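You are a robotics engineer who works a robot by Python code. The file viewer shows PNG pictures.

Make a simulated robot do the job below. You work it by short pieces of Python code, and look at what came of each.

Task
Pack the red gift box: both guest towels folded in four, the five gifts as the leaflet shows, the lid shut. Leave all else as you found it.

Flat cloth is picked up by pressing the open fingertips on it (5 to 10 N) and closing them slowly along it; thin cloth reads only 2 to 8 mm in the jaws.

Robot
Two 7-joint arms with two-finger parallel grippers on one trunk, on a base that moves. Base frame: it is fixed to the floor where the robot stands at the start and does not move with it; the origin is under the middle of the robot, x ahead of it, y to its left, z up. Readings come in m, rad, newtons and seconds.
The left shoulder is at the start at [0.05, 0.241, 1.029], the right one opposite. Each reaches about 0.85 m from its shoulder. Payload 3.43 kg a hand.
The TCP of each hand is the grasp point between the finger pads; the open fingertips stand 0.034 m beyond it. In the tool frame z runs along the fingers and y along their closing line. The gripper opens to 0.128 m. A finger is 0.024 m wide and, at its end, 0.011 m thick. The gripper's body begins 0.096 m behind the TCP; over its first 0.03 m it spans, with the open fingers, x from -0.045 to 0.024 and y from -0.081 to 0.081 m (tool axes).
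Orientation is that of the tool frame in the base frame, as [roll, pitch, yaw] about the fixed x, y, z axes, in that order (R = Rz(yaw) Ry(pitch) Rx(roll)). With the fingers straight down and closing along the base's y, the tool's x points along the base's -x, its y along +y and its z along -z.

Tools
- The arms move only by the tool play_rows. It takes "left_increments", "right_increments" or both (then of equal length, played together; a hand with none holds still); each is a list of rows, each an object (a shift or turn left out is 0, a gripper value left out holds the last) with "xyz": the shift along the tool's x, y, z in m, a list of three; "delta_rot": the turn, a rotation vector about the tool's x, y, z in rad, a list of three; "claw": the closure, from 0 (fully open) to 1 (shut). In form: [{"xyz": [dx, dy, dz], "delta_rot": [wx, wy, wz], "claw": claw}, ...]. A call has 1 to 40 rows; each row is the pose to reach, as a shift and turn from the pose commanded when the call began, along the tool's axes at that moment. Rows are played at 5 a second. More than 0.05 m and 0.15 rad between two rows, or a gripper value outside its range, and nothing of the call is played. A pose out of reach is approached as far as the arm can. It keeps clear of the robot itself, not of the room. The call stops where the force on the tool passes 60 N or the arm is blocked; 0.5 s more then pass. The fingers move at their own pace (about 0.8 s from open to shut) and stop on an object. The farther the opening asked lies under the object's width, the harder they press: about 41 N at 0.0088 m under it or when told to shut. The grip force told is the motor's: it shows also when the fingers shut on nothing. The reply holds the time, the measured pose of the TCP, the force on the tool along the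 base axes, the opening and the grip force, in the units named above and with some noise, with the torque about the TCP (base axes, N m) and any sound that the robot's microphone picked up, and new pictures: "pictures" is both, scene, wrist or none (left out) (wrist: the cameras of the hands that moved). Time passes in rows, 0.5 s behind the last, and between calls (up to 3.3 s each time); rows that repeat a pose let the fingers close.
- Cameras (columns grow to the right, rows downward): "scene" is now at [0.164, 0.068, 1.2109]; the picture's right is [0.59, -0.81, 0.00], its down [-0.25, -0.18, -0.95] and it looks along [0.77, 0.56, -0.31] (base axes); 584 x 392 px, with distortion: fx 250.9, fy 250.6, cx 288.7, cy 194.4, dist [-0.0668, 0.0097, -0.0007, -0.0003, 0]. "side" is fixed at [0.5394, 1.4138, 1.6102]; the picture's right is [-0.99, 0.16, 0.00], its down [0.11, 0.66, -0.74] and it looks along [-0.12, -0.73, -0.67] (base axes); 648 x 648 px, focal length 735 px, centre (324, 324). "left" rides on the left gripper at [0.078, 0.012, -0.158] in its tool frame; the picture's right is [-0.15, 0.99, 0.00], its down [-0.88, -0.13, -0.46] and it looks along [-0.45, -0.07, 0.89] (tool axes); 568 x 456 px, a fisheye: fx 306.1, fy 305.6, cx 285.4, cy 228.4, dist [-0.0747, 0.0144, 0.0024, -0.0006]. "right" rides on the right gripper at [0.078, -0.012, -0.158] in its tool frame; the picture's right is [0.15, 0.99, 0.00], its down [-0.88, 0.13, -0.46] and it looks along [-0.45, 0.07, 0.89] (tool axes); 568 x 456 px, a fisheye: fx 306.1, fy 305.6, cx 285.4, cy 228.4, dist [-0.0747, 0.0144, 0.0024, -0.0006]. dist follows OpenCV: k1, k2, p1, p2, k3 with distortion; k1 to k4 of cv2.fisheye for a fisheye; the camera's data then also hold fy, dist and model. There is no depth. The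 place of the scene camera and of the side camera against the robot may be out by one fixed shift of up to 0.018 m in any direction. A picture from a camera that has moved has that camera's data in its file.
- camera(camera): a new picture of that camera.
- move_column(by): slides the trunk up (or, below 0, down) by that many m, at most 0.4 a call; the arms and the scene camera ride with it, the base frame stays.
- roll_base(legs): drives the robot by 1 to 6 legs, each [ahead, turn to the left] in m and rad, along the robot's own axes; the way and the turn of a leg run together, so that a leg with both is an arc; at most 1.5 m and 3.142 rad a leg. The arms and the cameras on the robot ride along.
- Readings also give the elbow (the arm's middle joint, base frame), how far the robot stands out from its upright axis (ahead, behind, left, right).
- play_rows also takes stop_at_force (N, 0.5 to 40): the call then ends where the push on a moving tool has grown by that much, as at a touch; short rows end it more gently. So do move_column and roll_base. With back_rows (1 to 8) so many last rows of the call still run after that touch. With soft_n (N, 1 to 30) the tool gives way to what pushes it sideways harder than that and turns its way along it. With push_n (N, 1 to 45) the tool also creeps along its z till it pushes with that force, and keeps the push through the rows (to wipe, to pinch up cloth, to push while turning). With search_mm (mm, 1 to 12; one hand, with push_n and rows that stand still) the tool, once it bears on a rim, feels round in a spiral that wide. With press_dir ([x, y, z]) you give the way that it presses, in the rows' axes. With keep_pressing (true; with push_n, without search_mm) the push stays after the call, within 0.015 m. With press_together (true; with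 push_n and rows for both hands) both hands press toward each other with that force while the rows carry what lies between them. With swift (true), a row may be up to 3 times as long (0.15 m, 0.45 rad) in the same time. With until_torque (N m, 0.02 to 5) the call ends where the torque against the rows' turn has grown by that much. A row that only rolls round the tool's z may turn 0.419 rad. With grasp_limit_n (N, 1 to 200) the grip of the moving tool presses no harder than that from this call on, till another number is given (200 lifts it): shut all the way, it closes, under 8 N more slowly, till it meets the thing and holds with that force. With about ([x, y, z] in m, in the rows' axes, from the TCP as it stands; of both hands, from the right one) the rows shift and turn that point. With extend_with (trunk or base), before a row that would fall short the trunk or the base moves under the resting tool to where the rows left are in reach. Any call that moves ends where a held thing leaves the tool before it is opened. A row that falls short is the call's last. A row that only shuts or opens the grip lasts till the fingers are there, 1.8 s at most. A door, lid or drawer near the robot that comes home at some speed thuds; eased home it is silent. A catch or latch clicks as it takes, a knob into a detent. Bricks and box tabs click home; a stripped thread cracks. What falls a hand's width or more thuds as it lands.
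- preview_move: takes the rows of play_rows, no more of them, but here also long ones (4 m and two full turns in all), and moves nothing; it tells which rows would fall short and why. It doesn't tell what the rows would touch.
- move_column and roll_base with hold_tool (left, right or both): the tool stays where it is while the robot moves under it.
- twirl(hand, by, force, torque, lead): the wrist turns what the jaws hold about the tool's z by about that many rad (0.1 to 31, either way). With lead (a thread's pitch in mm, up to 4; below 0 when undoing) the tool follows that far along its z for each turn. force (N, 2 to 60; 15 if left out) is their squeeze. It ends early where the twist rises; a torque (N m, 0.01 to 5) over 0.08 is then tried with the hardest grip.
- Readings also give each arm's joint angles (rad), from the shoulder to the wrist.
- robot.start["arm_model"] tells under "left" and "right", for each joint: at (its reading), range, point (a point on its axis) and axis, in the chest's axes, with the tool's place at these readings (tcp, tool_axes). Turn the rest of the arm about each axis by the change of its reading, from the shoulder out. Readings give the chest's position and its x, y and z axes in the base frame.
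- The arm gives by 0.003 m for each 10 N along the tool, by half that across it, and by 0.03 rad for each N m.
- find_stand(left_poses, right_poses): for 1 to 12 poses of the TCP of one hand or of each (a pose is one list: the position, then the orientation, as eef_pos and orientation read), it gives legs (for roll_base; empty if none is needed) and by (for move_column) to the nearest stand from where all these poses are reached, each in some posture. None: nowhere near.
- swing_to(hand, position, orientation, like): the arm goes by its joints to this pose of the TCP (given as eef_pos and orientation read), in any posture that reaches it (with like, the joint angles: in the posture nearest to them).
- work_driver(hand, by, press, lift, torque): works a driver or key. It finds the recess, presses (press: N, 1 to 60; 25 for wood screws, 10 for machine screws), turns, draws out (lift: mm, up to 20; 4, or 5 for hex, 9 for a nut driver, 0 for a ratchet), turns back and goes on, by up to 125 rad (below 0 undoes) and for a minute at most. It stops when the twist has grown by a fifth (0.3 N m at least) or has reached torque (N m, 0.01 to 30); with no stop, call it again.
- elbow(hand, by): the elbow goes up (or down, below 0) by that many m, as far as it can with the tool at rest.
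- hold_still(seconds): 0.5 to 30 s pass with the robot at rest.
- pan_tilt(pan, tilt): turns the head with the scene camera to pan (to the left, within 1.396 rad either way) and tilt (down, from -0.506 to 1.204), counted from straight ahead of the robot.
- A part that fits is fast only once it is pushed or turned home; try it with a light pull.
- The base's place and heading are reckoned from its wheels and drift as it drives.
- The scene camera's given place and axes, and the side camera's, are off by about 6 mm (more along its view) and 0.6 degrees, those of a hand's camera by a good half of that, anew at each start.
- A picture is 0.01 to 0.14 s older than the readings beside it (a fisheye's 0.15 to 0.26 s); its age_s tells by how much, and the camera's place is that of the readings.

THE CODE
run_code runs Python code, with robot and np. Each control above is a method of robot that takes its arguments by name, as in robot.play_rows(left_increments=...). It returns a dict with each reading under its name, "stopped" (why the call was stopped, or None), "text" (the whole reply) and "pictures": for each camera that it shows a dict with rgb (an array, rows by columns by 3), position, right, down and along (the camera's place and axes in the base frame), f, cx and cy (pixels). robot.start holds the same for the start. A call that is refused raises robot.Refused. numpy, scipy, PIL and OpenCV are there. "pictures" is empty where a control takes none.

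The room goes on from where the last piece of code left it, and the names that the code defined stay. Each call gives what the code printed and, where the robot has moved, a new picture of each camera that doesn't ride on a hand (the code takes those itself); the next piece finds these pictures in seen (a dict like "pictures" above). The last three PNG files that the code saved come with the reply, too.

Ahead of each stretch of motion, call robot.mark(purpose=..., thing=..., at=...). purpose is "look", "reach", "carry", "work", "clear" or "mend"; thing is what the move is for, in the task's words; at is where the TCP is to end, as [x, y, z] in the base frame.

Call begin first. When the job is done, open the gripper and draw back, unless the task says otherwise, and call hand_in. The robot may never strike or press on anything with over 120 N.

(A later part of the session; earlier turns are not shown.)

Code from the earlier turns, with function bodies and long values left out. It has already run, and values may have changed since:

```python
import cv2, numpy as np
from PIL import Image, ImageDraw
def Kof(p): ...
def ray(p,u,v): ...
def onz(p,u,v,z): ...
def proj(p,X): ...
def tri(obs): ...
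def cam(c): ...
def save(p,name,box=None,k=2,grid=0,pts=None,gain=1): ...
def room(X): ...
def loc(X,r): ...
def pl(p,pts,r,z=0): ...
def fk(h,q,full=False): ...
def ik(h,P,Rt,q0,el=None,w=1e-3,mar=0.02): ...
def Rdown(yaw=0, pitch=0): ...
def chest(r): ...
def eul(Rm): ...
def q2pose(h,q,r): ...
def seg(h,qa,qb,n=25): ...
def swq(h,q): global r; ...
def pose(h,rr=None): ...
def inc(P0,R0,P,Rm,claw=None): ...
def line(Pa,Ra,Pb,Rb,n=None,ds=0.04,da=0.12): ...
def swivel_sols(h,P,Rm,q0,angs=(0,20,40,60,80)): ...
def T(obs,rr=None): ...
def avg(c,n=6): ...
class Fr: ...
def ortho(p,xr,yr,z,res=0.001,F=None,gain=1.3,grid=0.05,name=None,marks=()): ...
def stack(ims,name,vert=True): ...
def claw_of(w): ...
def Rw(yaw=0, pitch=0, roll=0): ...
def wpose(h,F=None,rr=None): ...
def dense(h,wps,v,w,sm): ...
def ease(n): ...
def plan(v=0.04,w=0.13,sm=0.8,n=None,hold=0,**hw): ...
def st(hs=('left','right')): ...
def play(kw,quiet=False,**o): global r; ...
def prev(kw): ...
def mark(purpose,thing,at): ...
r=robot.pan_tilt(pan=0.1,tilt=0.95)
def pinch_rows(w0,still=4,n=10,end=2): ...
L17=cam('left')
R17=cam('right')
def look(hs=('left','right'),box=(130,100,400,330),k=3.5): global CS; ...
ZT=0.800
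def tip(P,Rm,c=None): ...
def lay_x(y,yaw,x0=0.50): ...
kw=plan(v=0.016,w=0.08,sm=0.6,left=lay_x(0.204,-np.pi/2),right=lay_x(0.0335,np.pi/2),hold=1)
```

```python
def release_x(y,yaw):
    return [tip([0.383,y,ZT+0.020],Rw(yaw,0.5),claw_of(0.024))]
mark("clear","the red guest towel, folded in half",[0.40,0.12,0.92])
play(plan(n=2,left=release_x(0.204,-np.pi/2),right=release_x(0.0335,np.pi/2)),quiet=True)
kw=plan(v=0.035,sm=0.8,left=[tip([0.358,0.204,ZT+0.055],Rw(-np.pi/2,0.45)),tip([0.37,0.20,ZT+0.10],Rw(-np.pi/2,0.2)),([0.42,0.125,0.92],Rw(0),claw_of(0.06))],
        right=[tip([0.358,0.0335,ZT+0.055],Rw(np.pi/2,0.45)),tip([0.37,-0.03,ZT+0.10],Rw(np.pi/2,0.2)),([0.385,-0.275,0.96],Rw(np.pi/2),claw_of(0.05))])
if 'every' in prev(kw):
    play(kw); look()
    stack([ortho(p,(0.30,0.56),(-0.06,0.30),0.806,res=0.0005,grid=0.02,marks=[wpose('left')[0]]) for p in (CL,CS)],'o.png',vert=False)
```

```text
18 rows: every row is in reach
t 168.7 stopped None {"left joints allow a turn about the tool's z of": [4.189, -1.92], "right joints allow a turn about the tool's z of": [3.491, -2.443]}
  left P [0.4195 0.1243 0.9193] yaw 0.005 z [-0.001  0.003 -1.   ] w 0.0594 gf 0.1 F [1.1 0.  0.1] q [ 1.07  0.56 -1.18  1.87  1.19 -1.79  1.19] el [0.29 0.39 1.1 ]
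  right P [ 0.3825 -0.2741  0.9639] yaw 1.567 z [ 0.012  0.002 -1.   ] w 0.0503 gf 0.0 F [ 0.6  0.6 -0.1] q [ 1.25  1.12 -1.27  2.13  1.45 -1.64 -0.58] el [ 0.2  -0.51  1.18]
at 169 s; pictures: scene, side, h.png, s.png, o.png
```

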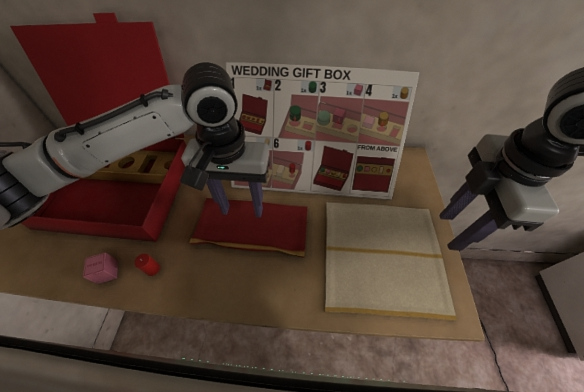

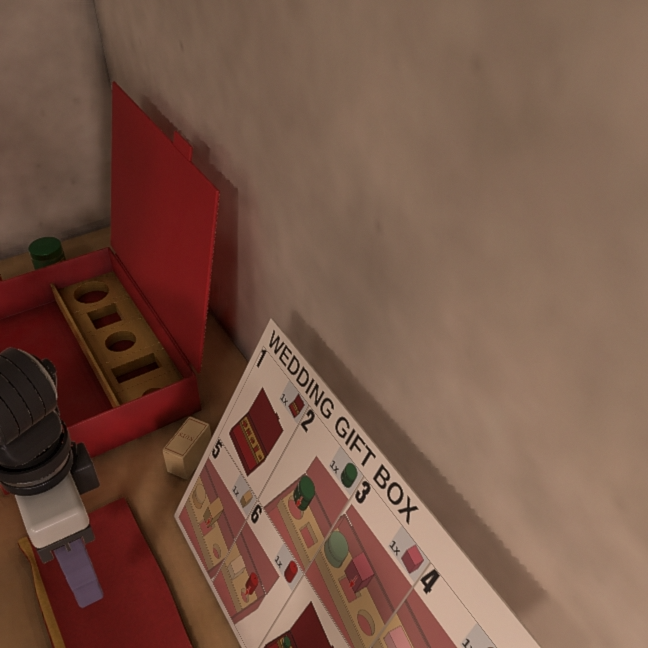

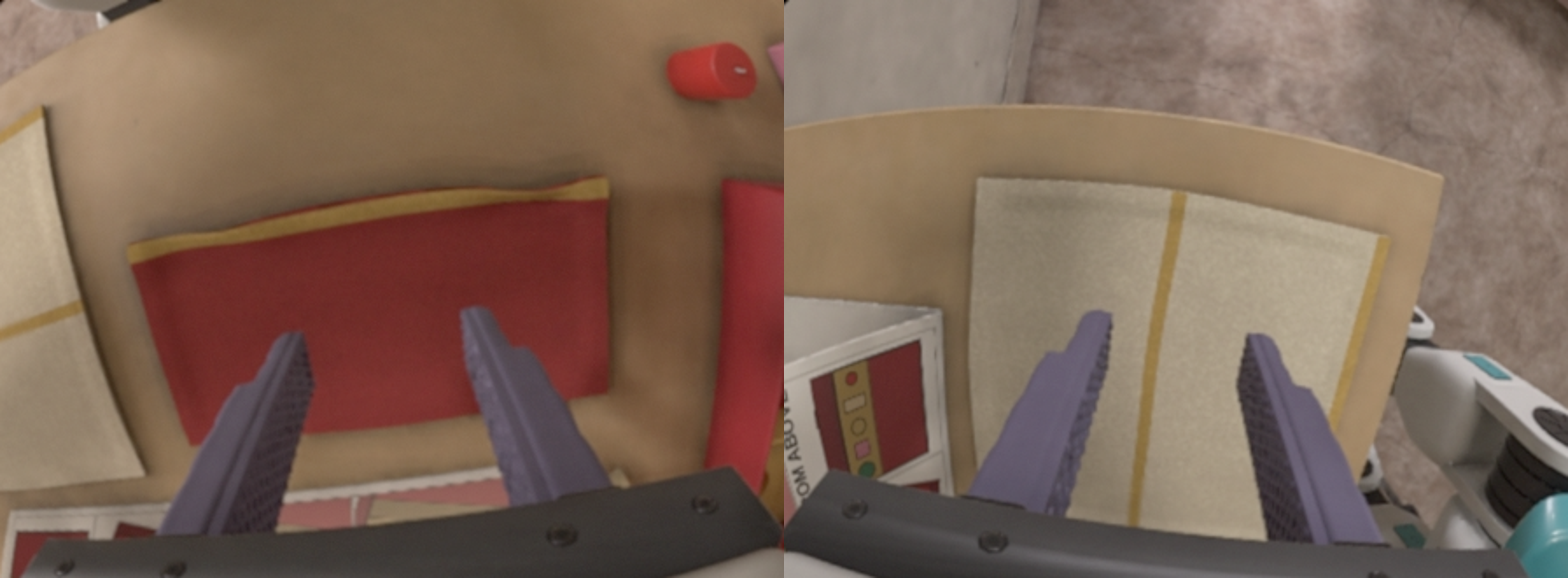

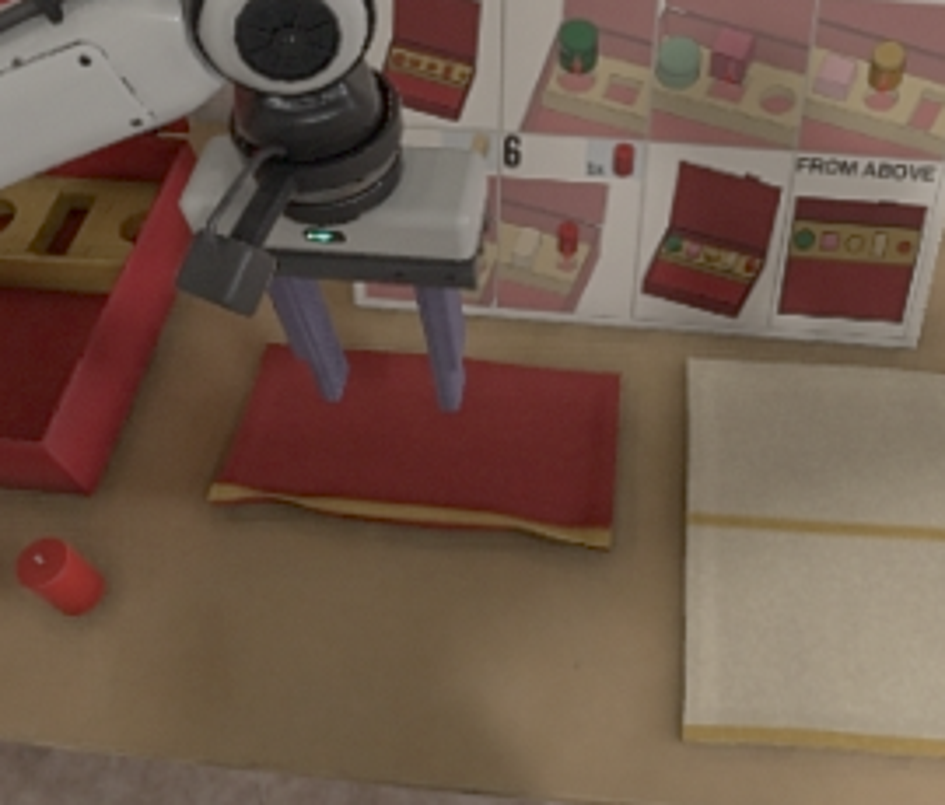

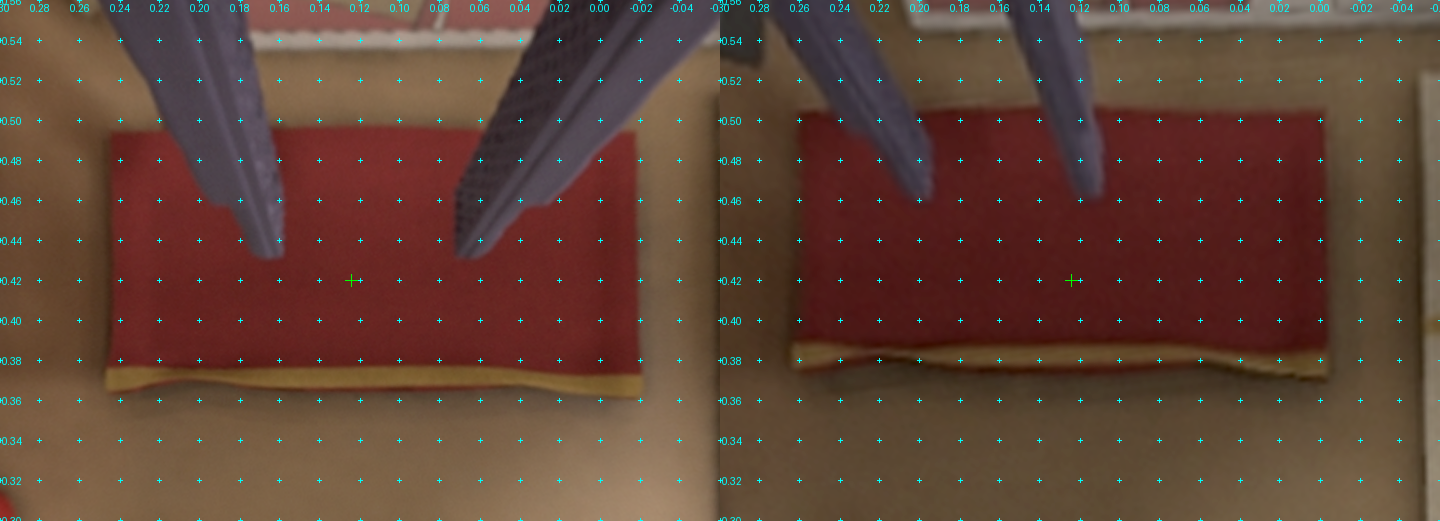

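```python
mark("reach","the red guest towel, the middle of the doubled cloth",[0.43,0.117,0.842])
play(plan(v=0.03,n=4,left=[([0.43,0.117,0.849],Rw(0))]))
mark("work","fold the red guest towel in four: pinch its middle",[0.43,0.117,0.841])
play(dict(left_increments=pinch_rows(0.06,still=5,n=8,end=1)),push_n=8)
look(('left',)); save(cam('side'),'sd.png',box=(0,440,260,648),k=4,gain=1.5)
```

```text
t 170.0 stopped None {"left joints allow a turn about the tool's z of": [4.189, -2.094]}
  left P [0.4314 0.1157 0.8504] yaw -0.006 z [ 0.001  0.004 -1.   ] w 0.0594 gf 0.0 F [ 0.9 -0.1  0.1] q [ 1.    0.52 -1.27  1.74  1.08 -1.64  1.12] el [0.29 0.38 1.08]
t 173.7 stopped None {'left_mean force': [0.41, -0.19, 6.51], 'right_mean force': [-0.05, 0.07, 0.14], "left joints allow a turn about the tool's z of": [4.189, -2.269]}
  left P [0.432  0.1153 0.8402] yaw -0.007 z [ 0.003 -0.005 -1.   ] w 0.0085 gf 37.3 F [0.1 0.3 7.8] q [ 0.98  0.52 -1.28  1.73  1.07 -1.62  1.11] el [0.28 0.38 1.07]
at 174 s; pictures: scene, side, h.png, s.png, sd.png
```

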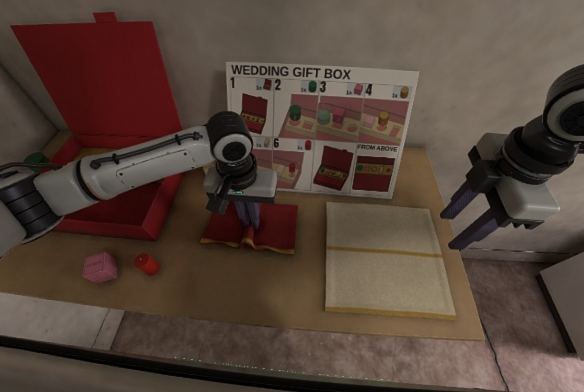

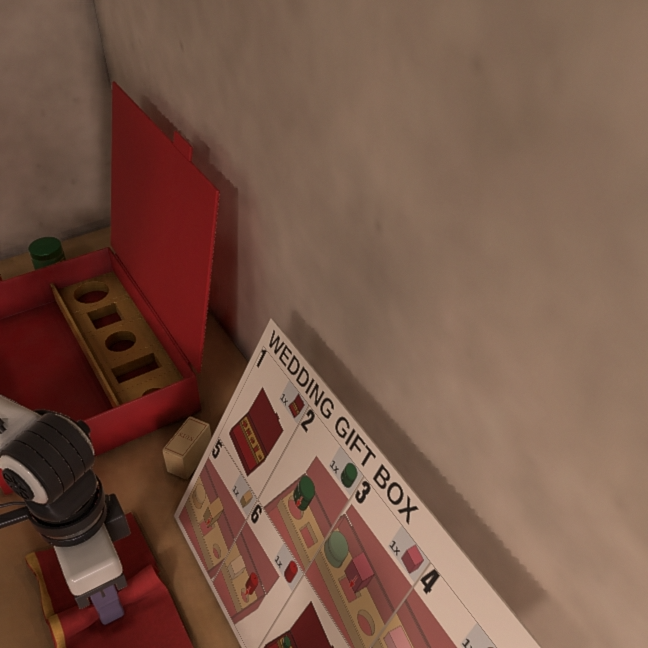

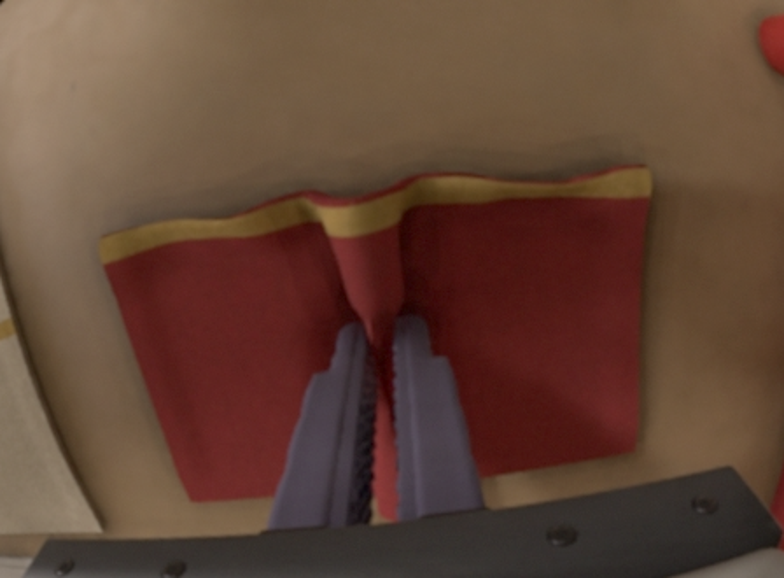

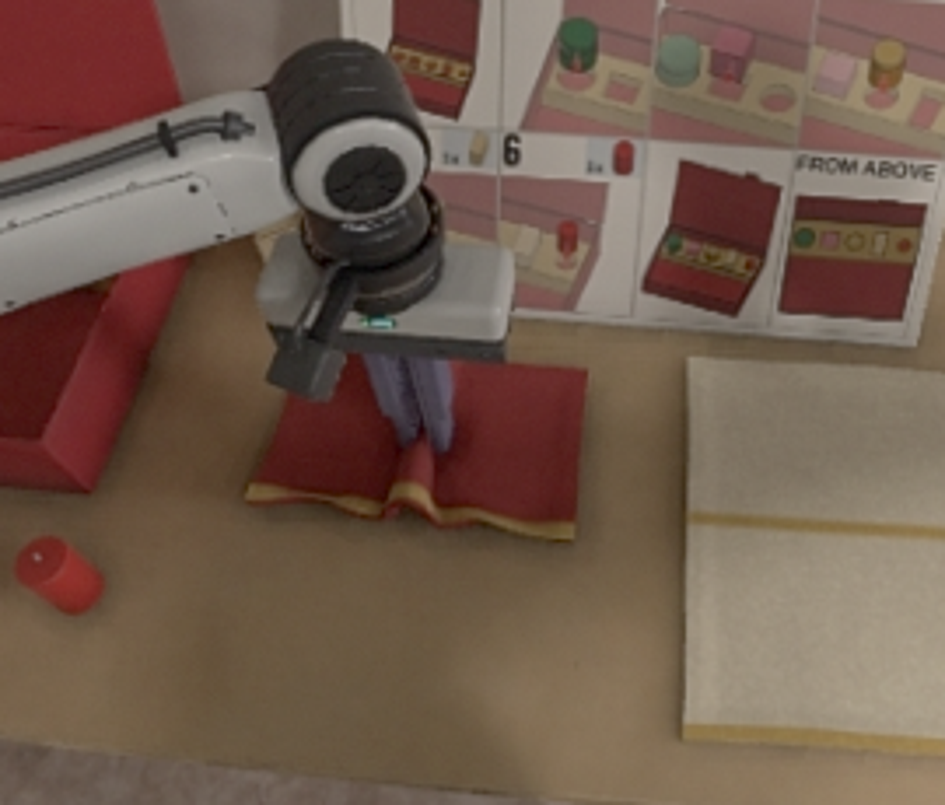

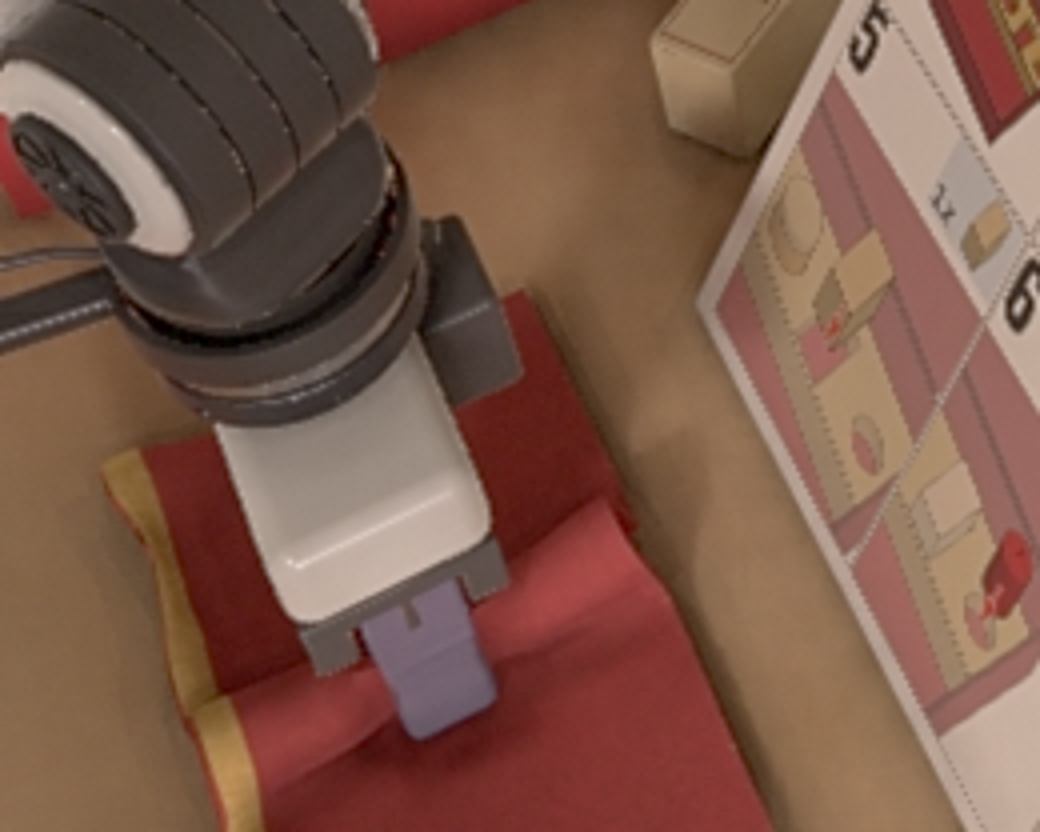

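```python
mark("work","fold the red guest towel in four: lift it by its middle",[0.435,0.16,1.03])
kw=plan(v=0.025,left=[([0.432,0.116,0.96],Rw(0),1),([0.435,0.16,1.03],Rw(0),1)])
if 'every' in prev(kw):
    play(kw); look(('left',),box=(0,60,400,330),k=3); save(cam('side'),'sd.png',box=(0,340,260,648),k=3,gain=1.5)
```

```text
10 rows: every row is in reach
t 176.2 stopped None {"left joints allow a turn about the tool's z of": [4.014, -1.745]}
  left P [0.434  0.1614 1.026 ] yaw 0.003 z [-0.005  0.004 -1.   ] w 0.0084 gf 36.7 F [0.3 0.6 0. ] q [ 1.46  0.68 -1.29  1.86  1.55 -1.8   1.17] el [0.3  0.42 1.2 ]
at 177 s; pictures: scene, side, h.png, s.png, sd.png
```

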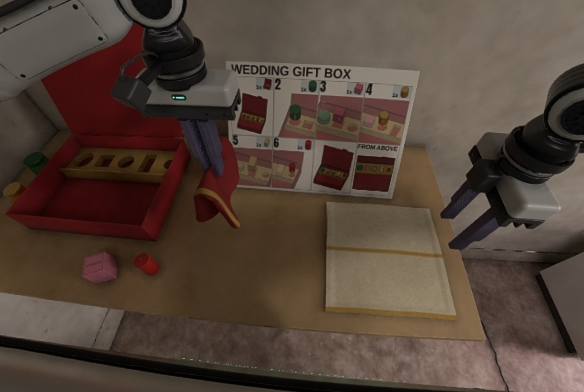

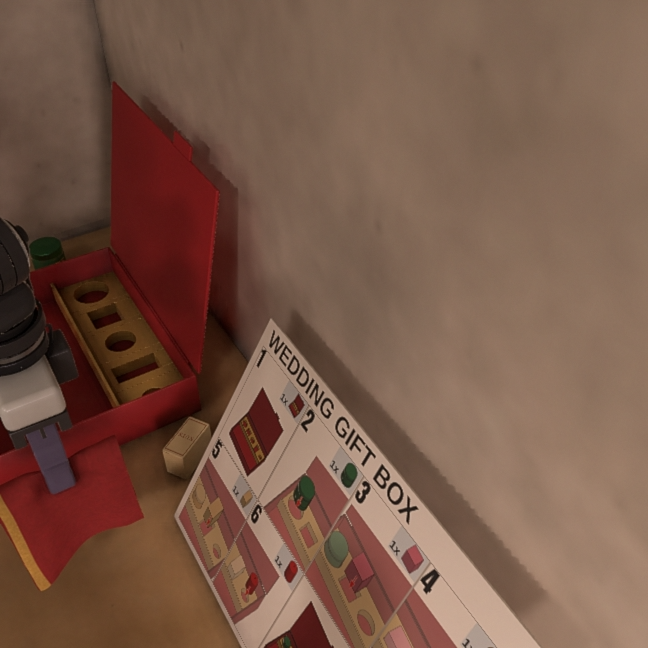

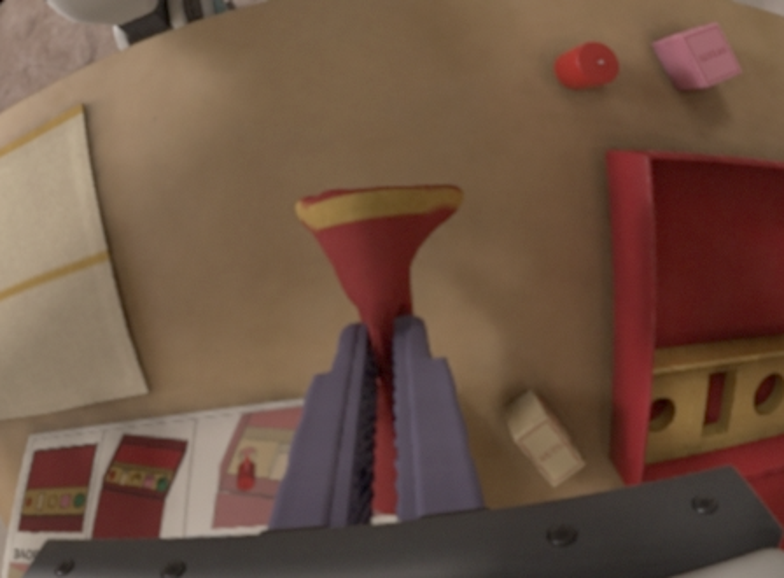

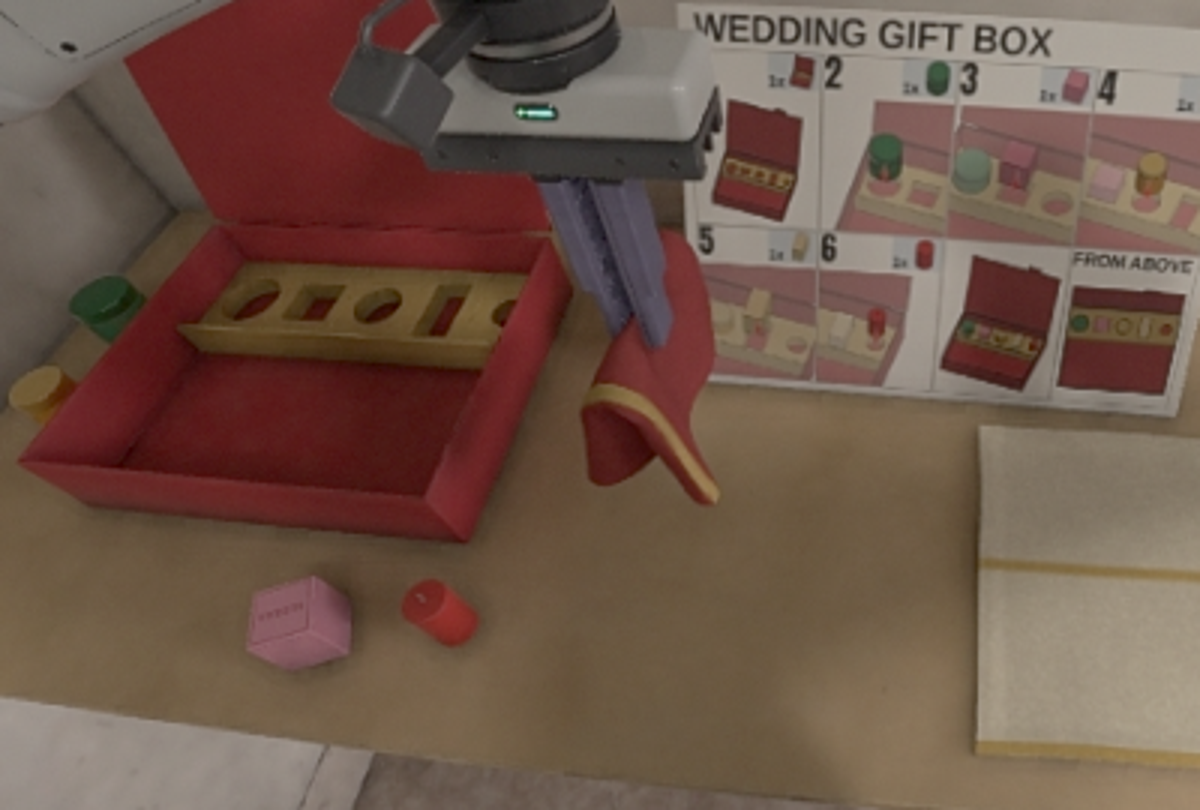

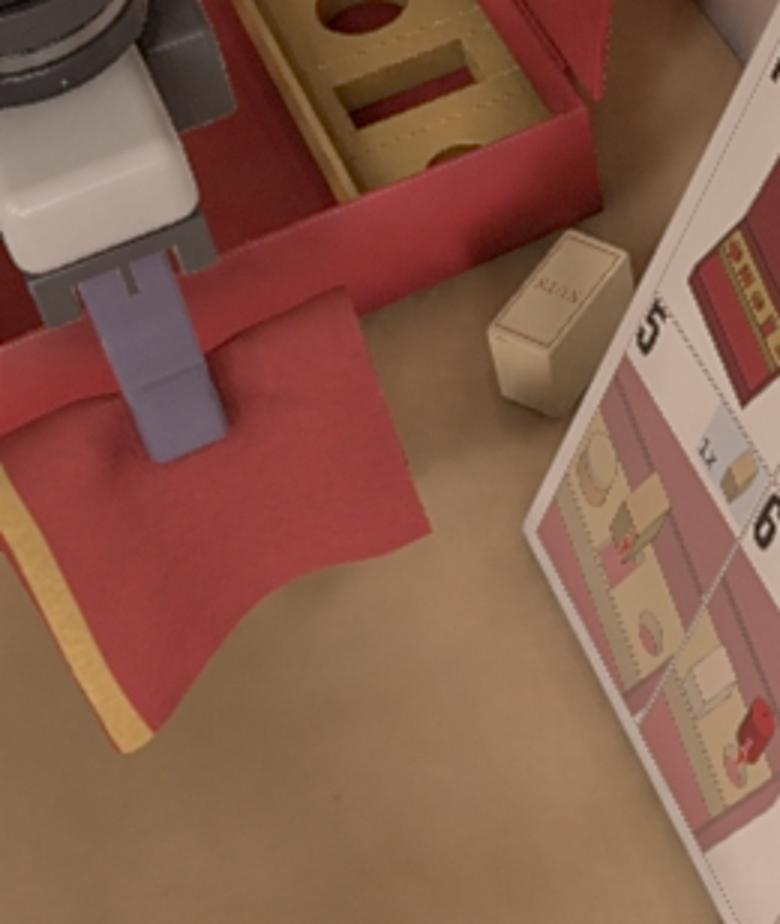

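```python
L18=avg('left',3);S18=avg('scene',4);r18=r
stack([ortho(L18,(0.33,0.68),(0.28,0.72),0.802,res=0.0007,grid=0.02),ortho(S18,(0.33,0.68),(0.28,0.72),0.802,res=0.0007,grid=0.02)],'o.png',vert=False)
save(L18,'l.png',box=(380,60,568,320),k=4.5,grid=20,gain=1.5)
save(S18,'s.png',box=(0,110,200,300),k=6,grid=20,gain=1.6)
```

```text
at 178 s; pictures: o.png, l.png, s.png
```

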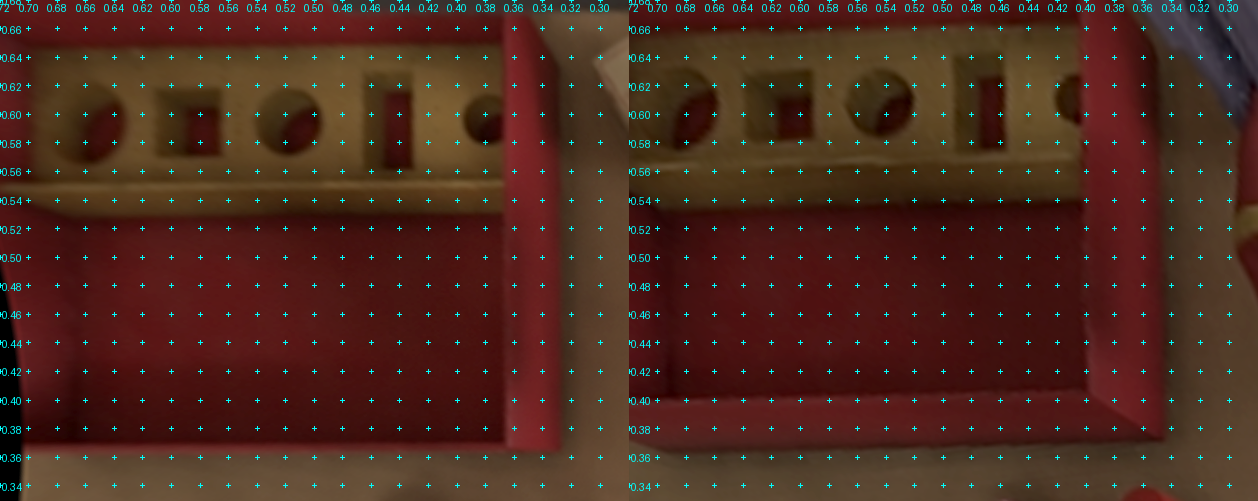

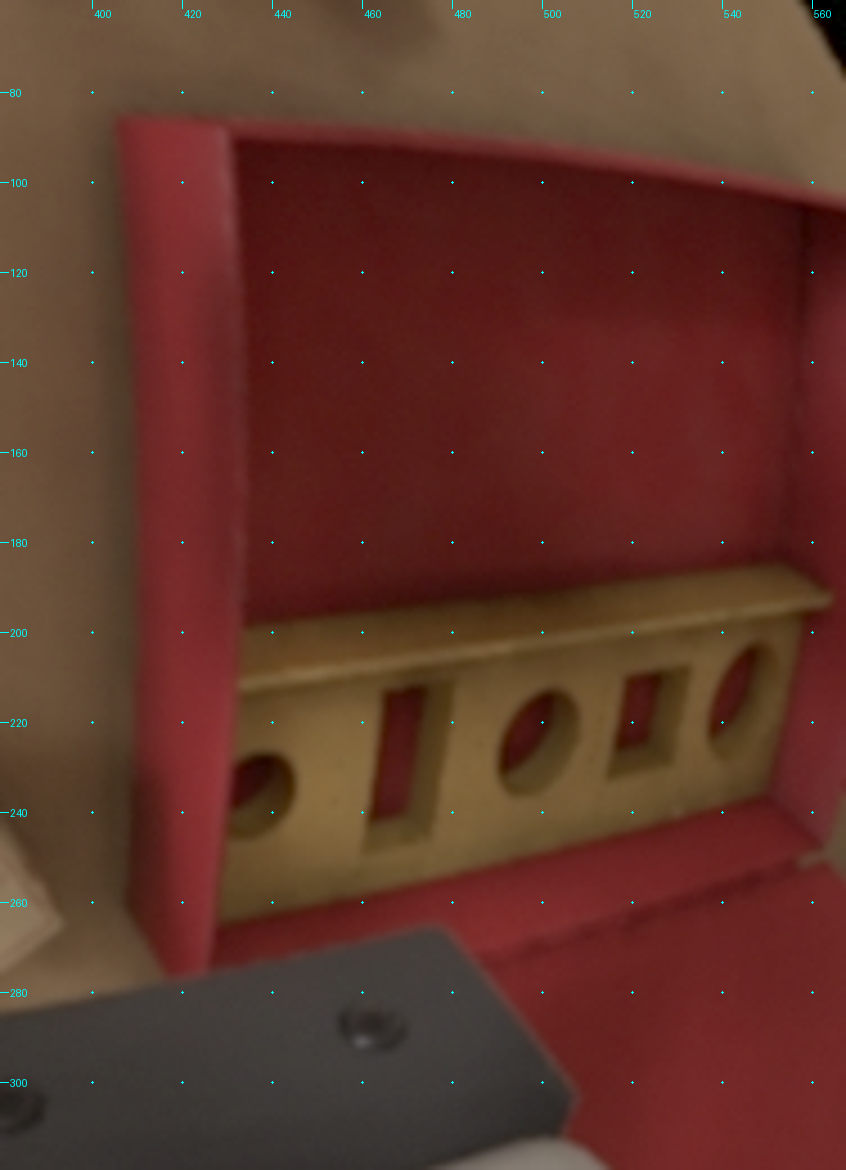

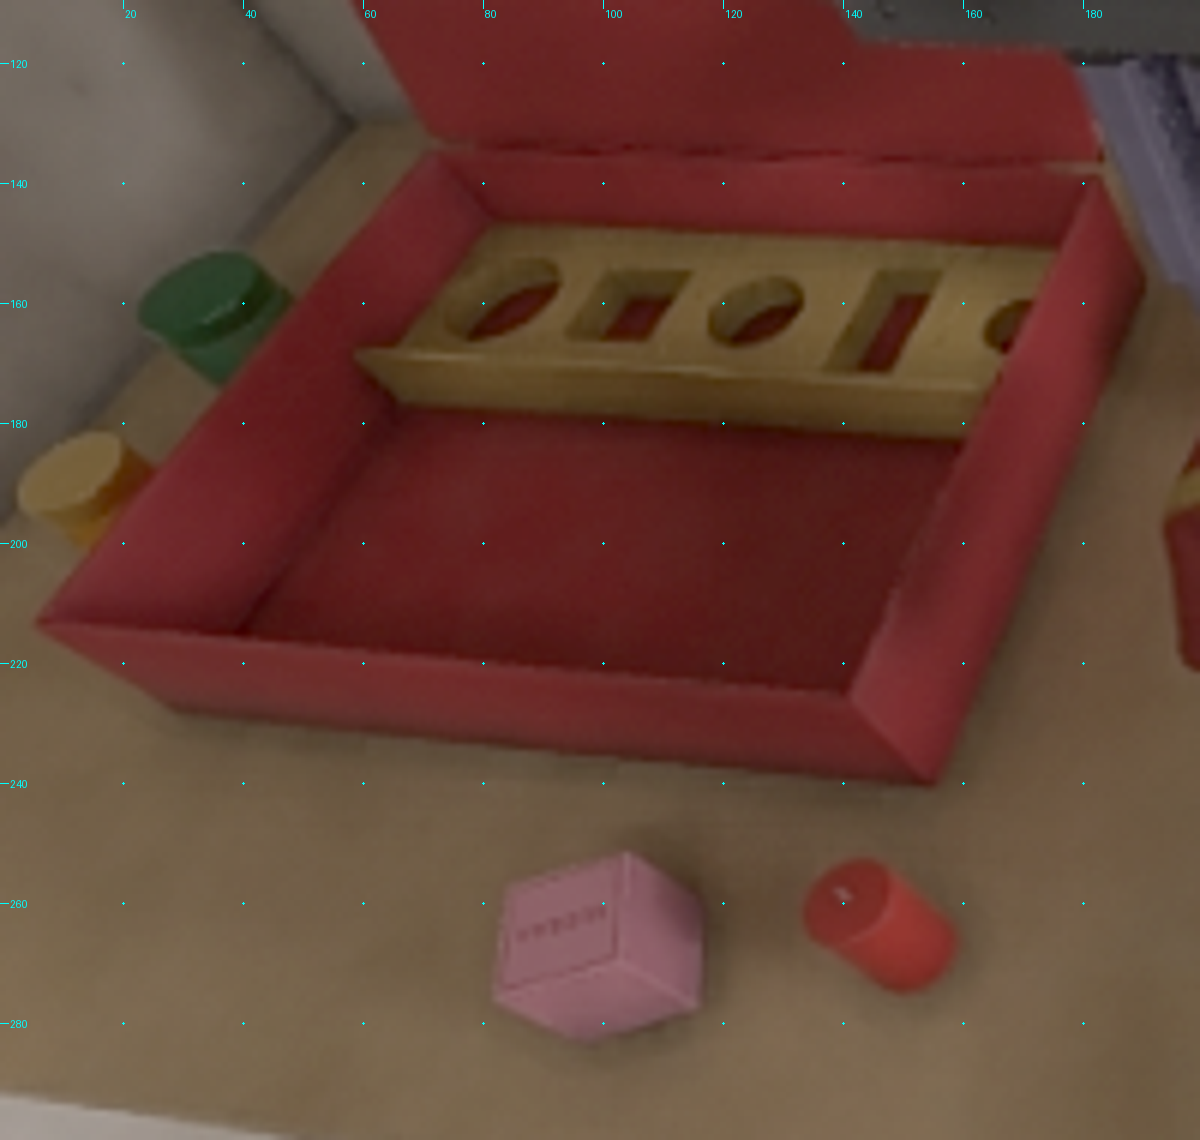

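```python
ZF=0.803
mark("carry","the red guest towel, folded in four, into the gift box",[0.45,0.503,0.855])
kw=plan(v=0.035,sm=1.2,left=[([0.445,0.30,1.05],Rw(0),1),([0.45,0.62,1.045],Rw(0,0,0.05),1),tip([0.45,0.635,ZF+0.135],Rw(0,0,0.1),1)])
if 'every' in prev(kw):
    play(kw); look(('left',),box=(0,60,260,280),k=4); save(cam('side'),'sd.png',box=(0,200,260,500),k=3,gain=1.5)
```

```text
18 rows: every row is in reach
t 181.6 stopped None {"left joints allow a turn about the tool's z of": [2.793, -3.142]}
  left P [0.452  0.6298 0.9727] yaw -0.002 z [ 0.001  0.1   -0.995] w 0.008 gf 36.9 F [-0.3  0.   0.1] q [ 1.31  1.25 -1.24  1.07  1.36 -1.59 -0.2 ] el [0.16 0.53 1.2 ]
at 182 s; pictures: scene, side, h.png, s.png, sd.png
```

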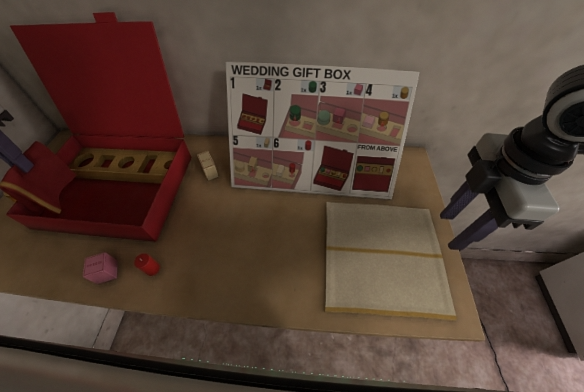

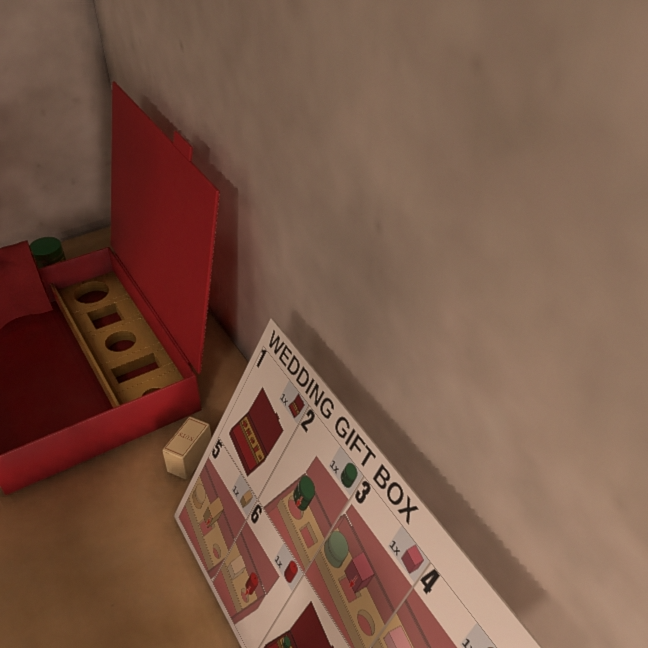

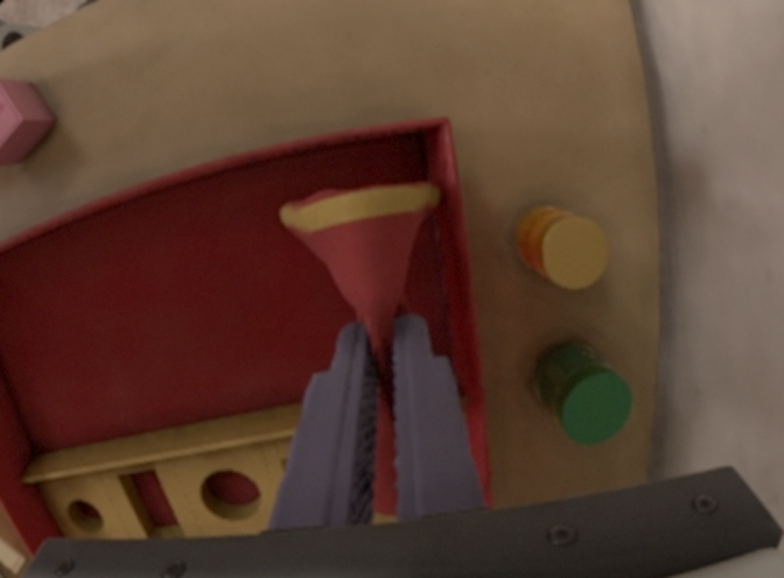

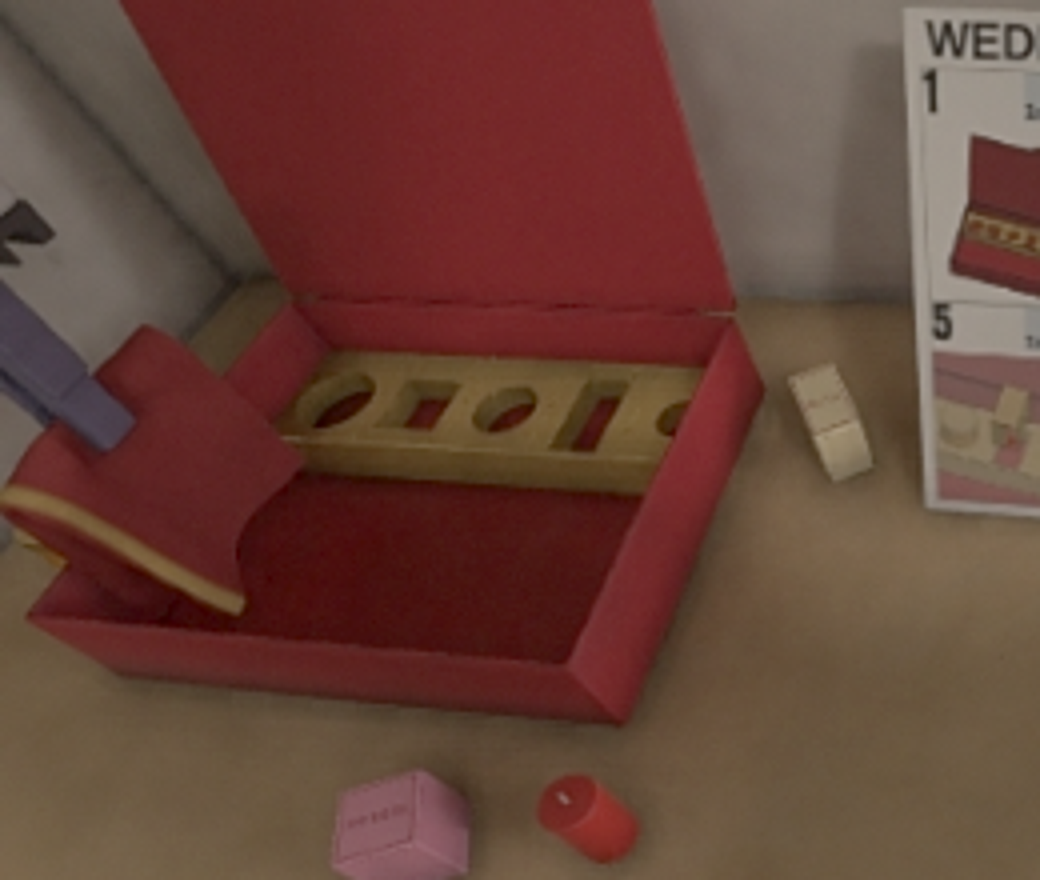

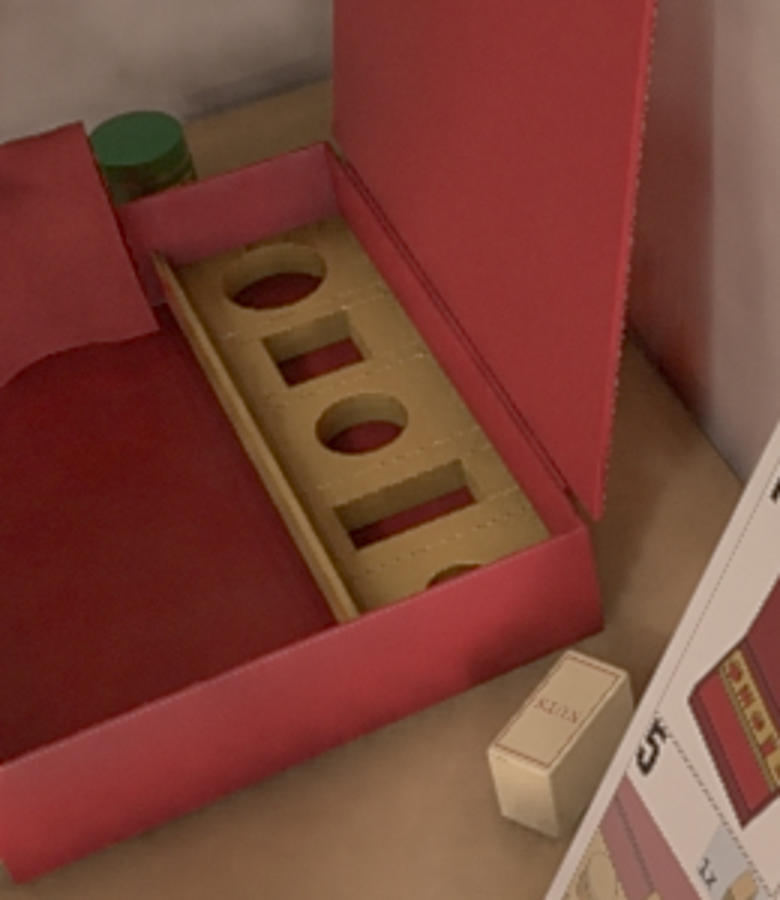

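```python
L19=CL;r19=r
kw=plan(v=0.014,w=0.09,sm=0.6,left=[tip([0.449,0.638,ZF+0.118],Rw(0,0,0.42),1),tip([0.449,0.630,ZF+0.098],Rw(0,0,0.48),1),tip([0.449,0.598,ZF+0.085],Rw(0,0,0.52),1),tip([0.449,0.572,ZF+0.068],Rw(0,0,0.55),1)])
if 'every' in prev(kw):
    play(kw); look(('left',),box=(0,60,260,280),k=4); save(cam('side'),'sd.png',box=(0,200,260,500),k=3,gain=1.5)
```

```text
12 rows: every row is in reach
t 184.8 stopped None {"left joints allow a turn about the tool's z of": [3.491, -2.618]}
  left P [0.4472 0.5542 0.8991] yaw -0.001 z [ 0.005  0.52  -0.854] w 0.008 gf 36.9 F [ 0.2  0.2 -0.6] q [ 1.17  1.2  -1.44  1.58  0.92 -1.56  0.44] el [0.17 0.52 1.17]
at 185 s; pictures: scene, side, h.png, s.png, sd.png
```

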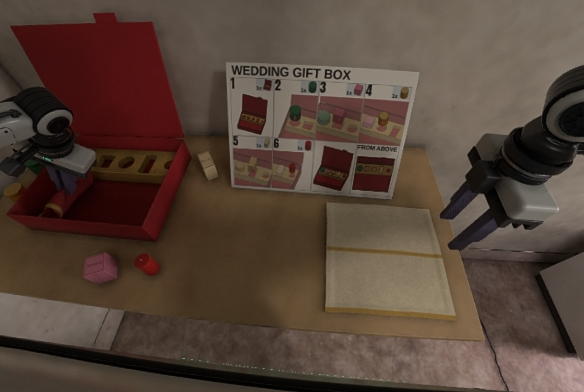

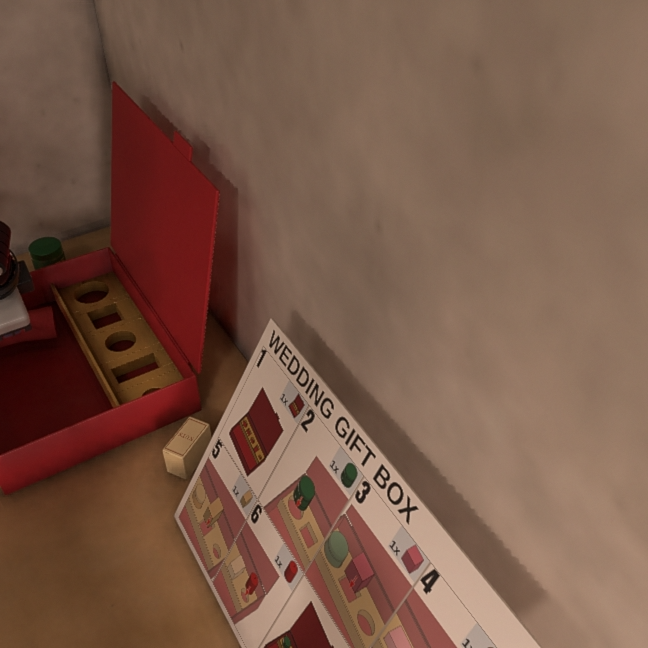

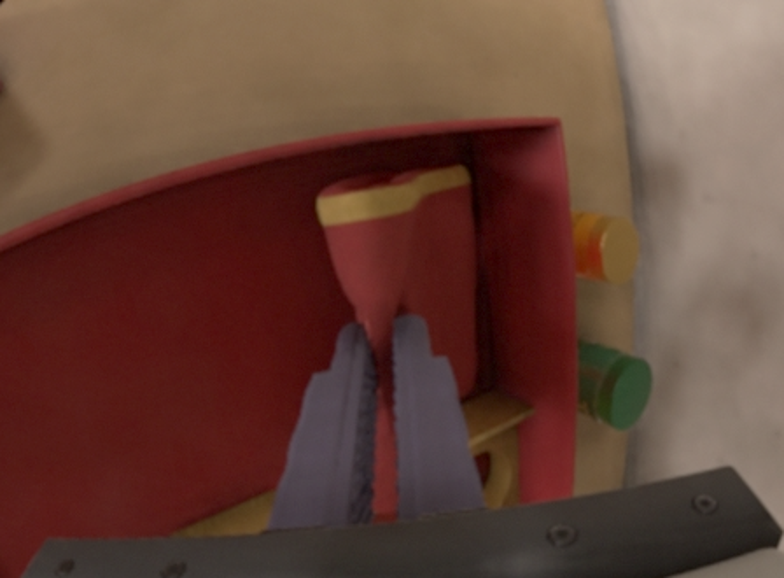

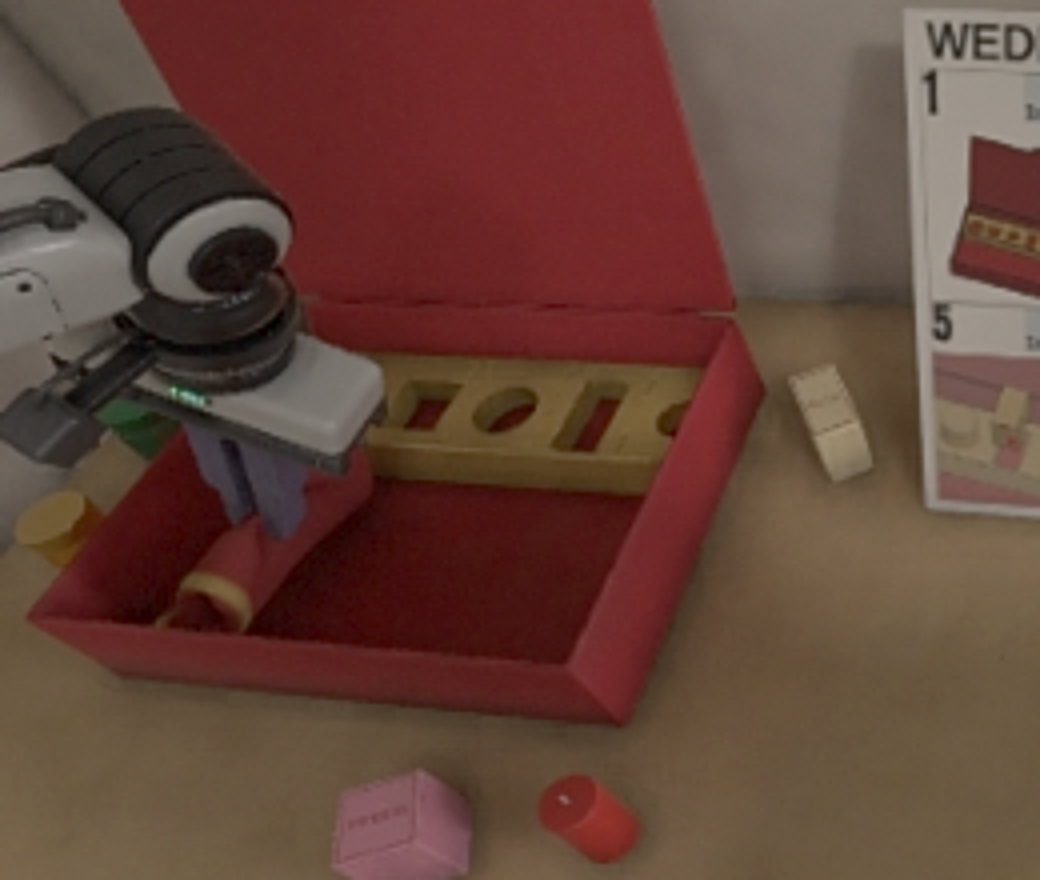

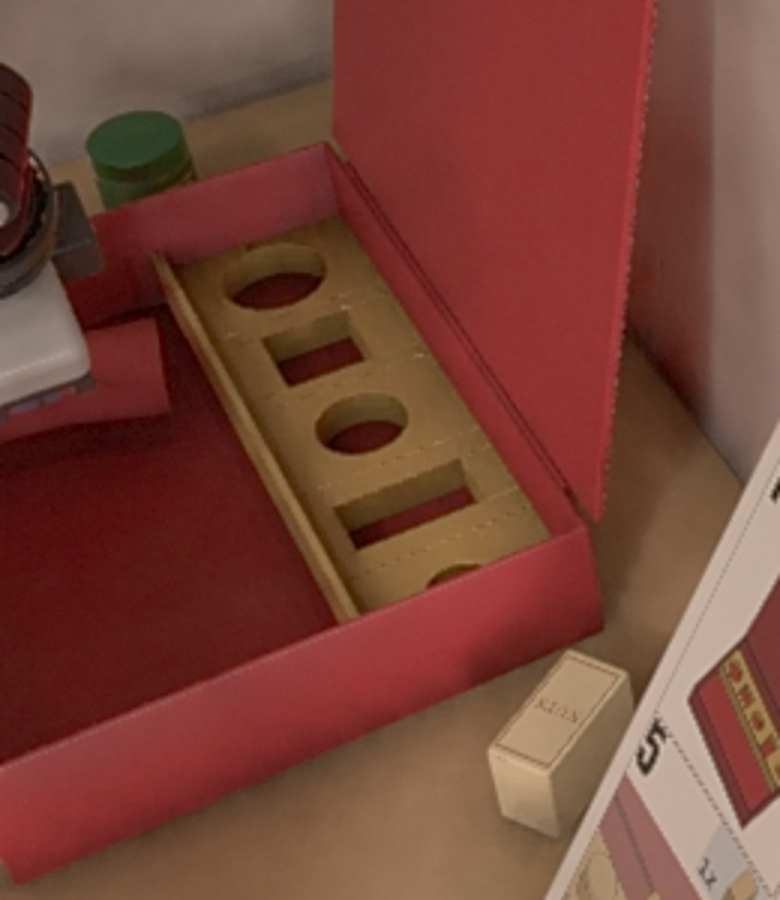

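```python
kw=plan(v=0.014,w=0.09,sm=0.6,left=[tip([0.449,0.549,ZF+0.048],Rw(0,0,0.6),1),tip([0.449,0.528,ZF+0.027],Rw(0,0,0.65),1)])
play(kw); look(('left',),box=(0,60,260,280),k=4); save(cam('side'),'sd.png',box=(0,200,260,500),k=3,gain=1.5)
```

```text
t 186.3 stopped None {"left joints allow a turn about the tool's z of": [3.84, -2.443]}
  left P [0.449  0.5088 0.8571] yaw -0.004 z [ 0.004  0.609 -0.793] w 0.0081 gf 37.2 F [ 0.4  0.1 -0.2] q [ 1.14  1.06 -1.55  1.6   0.8  -1.61  0.65] el [0.2  0.5  1.15]
at 186 s; pictures: scene, side, h.png, s.png, sd.png
```

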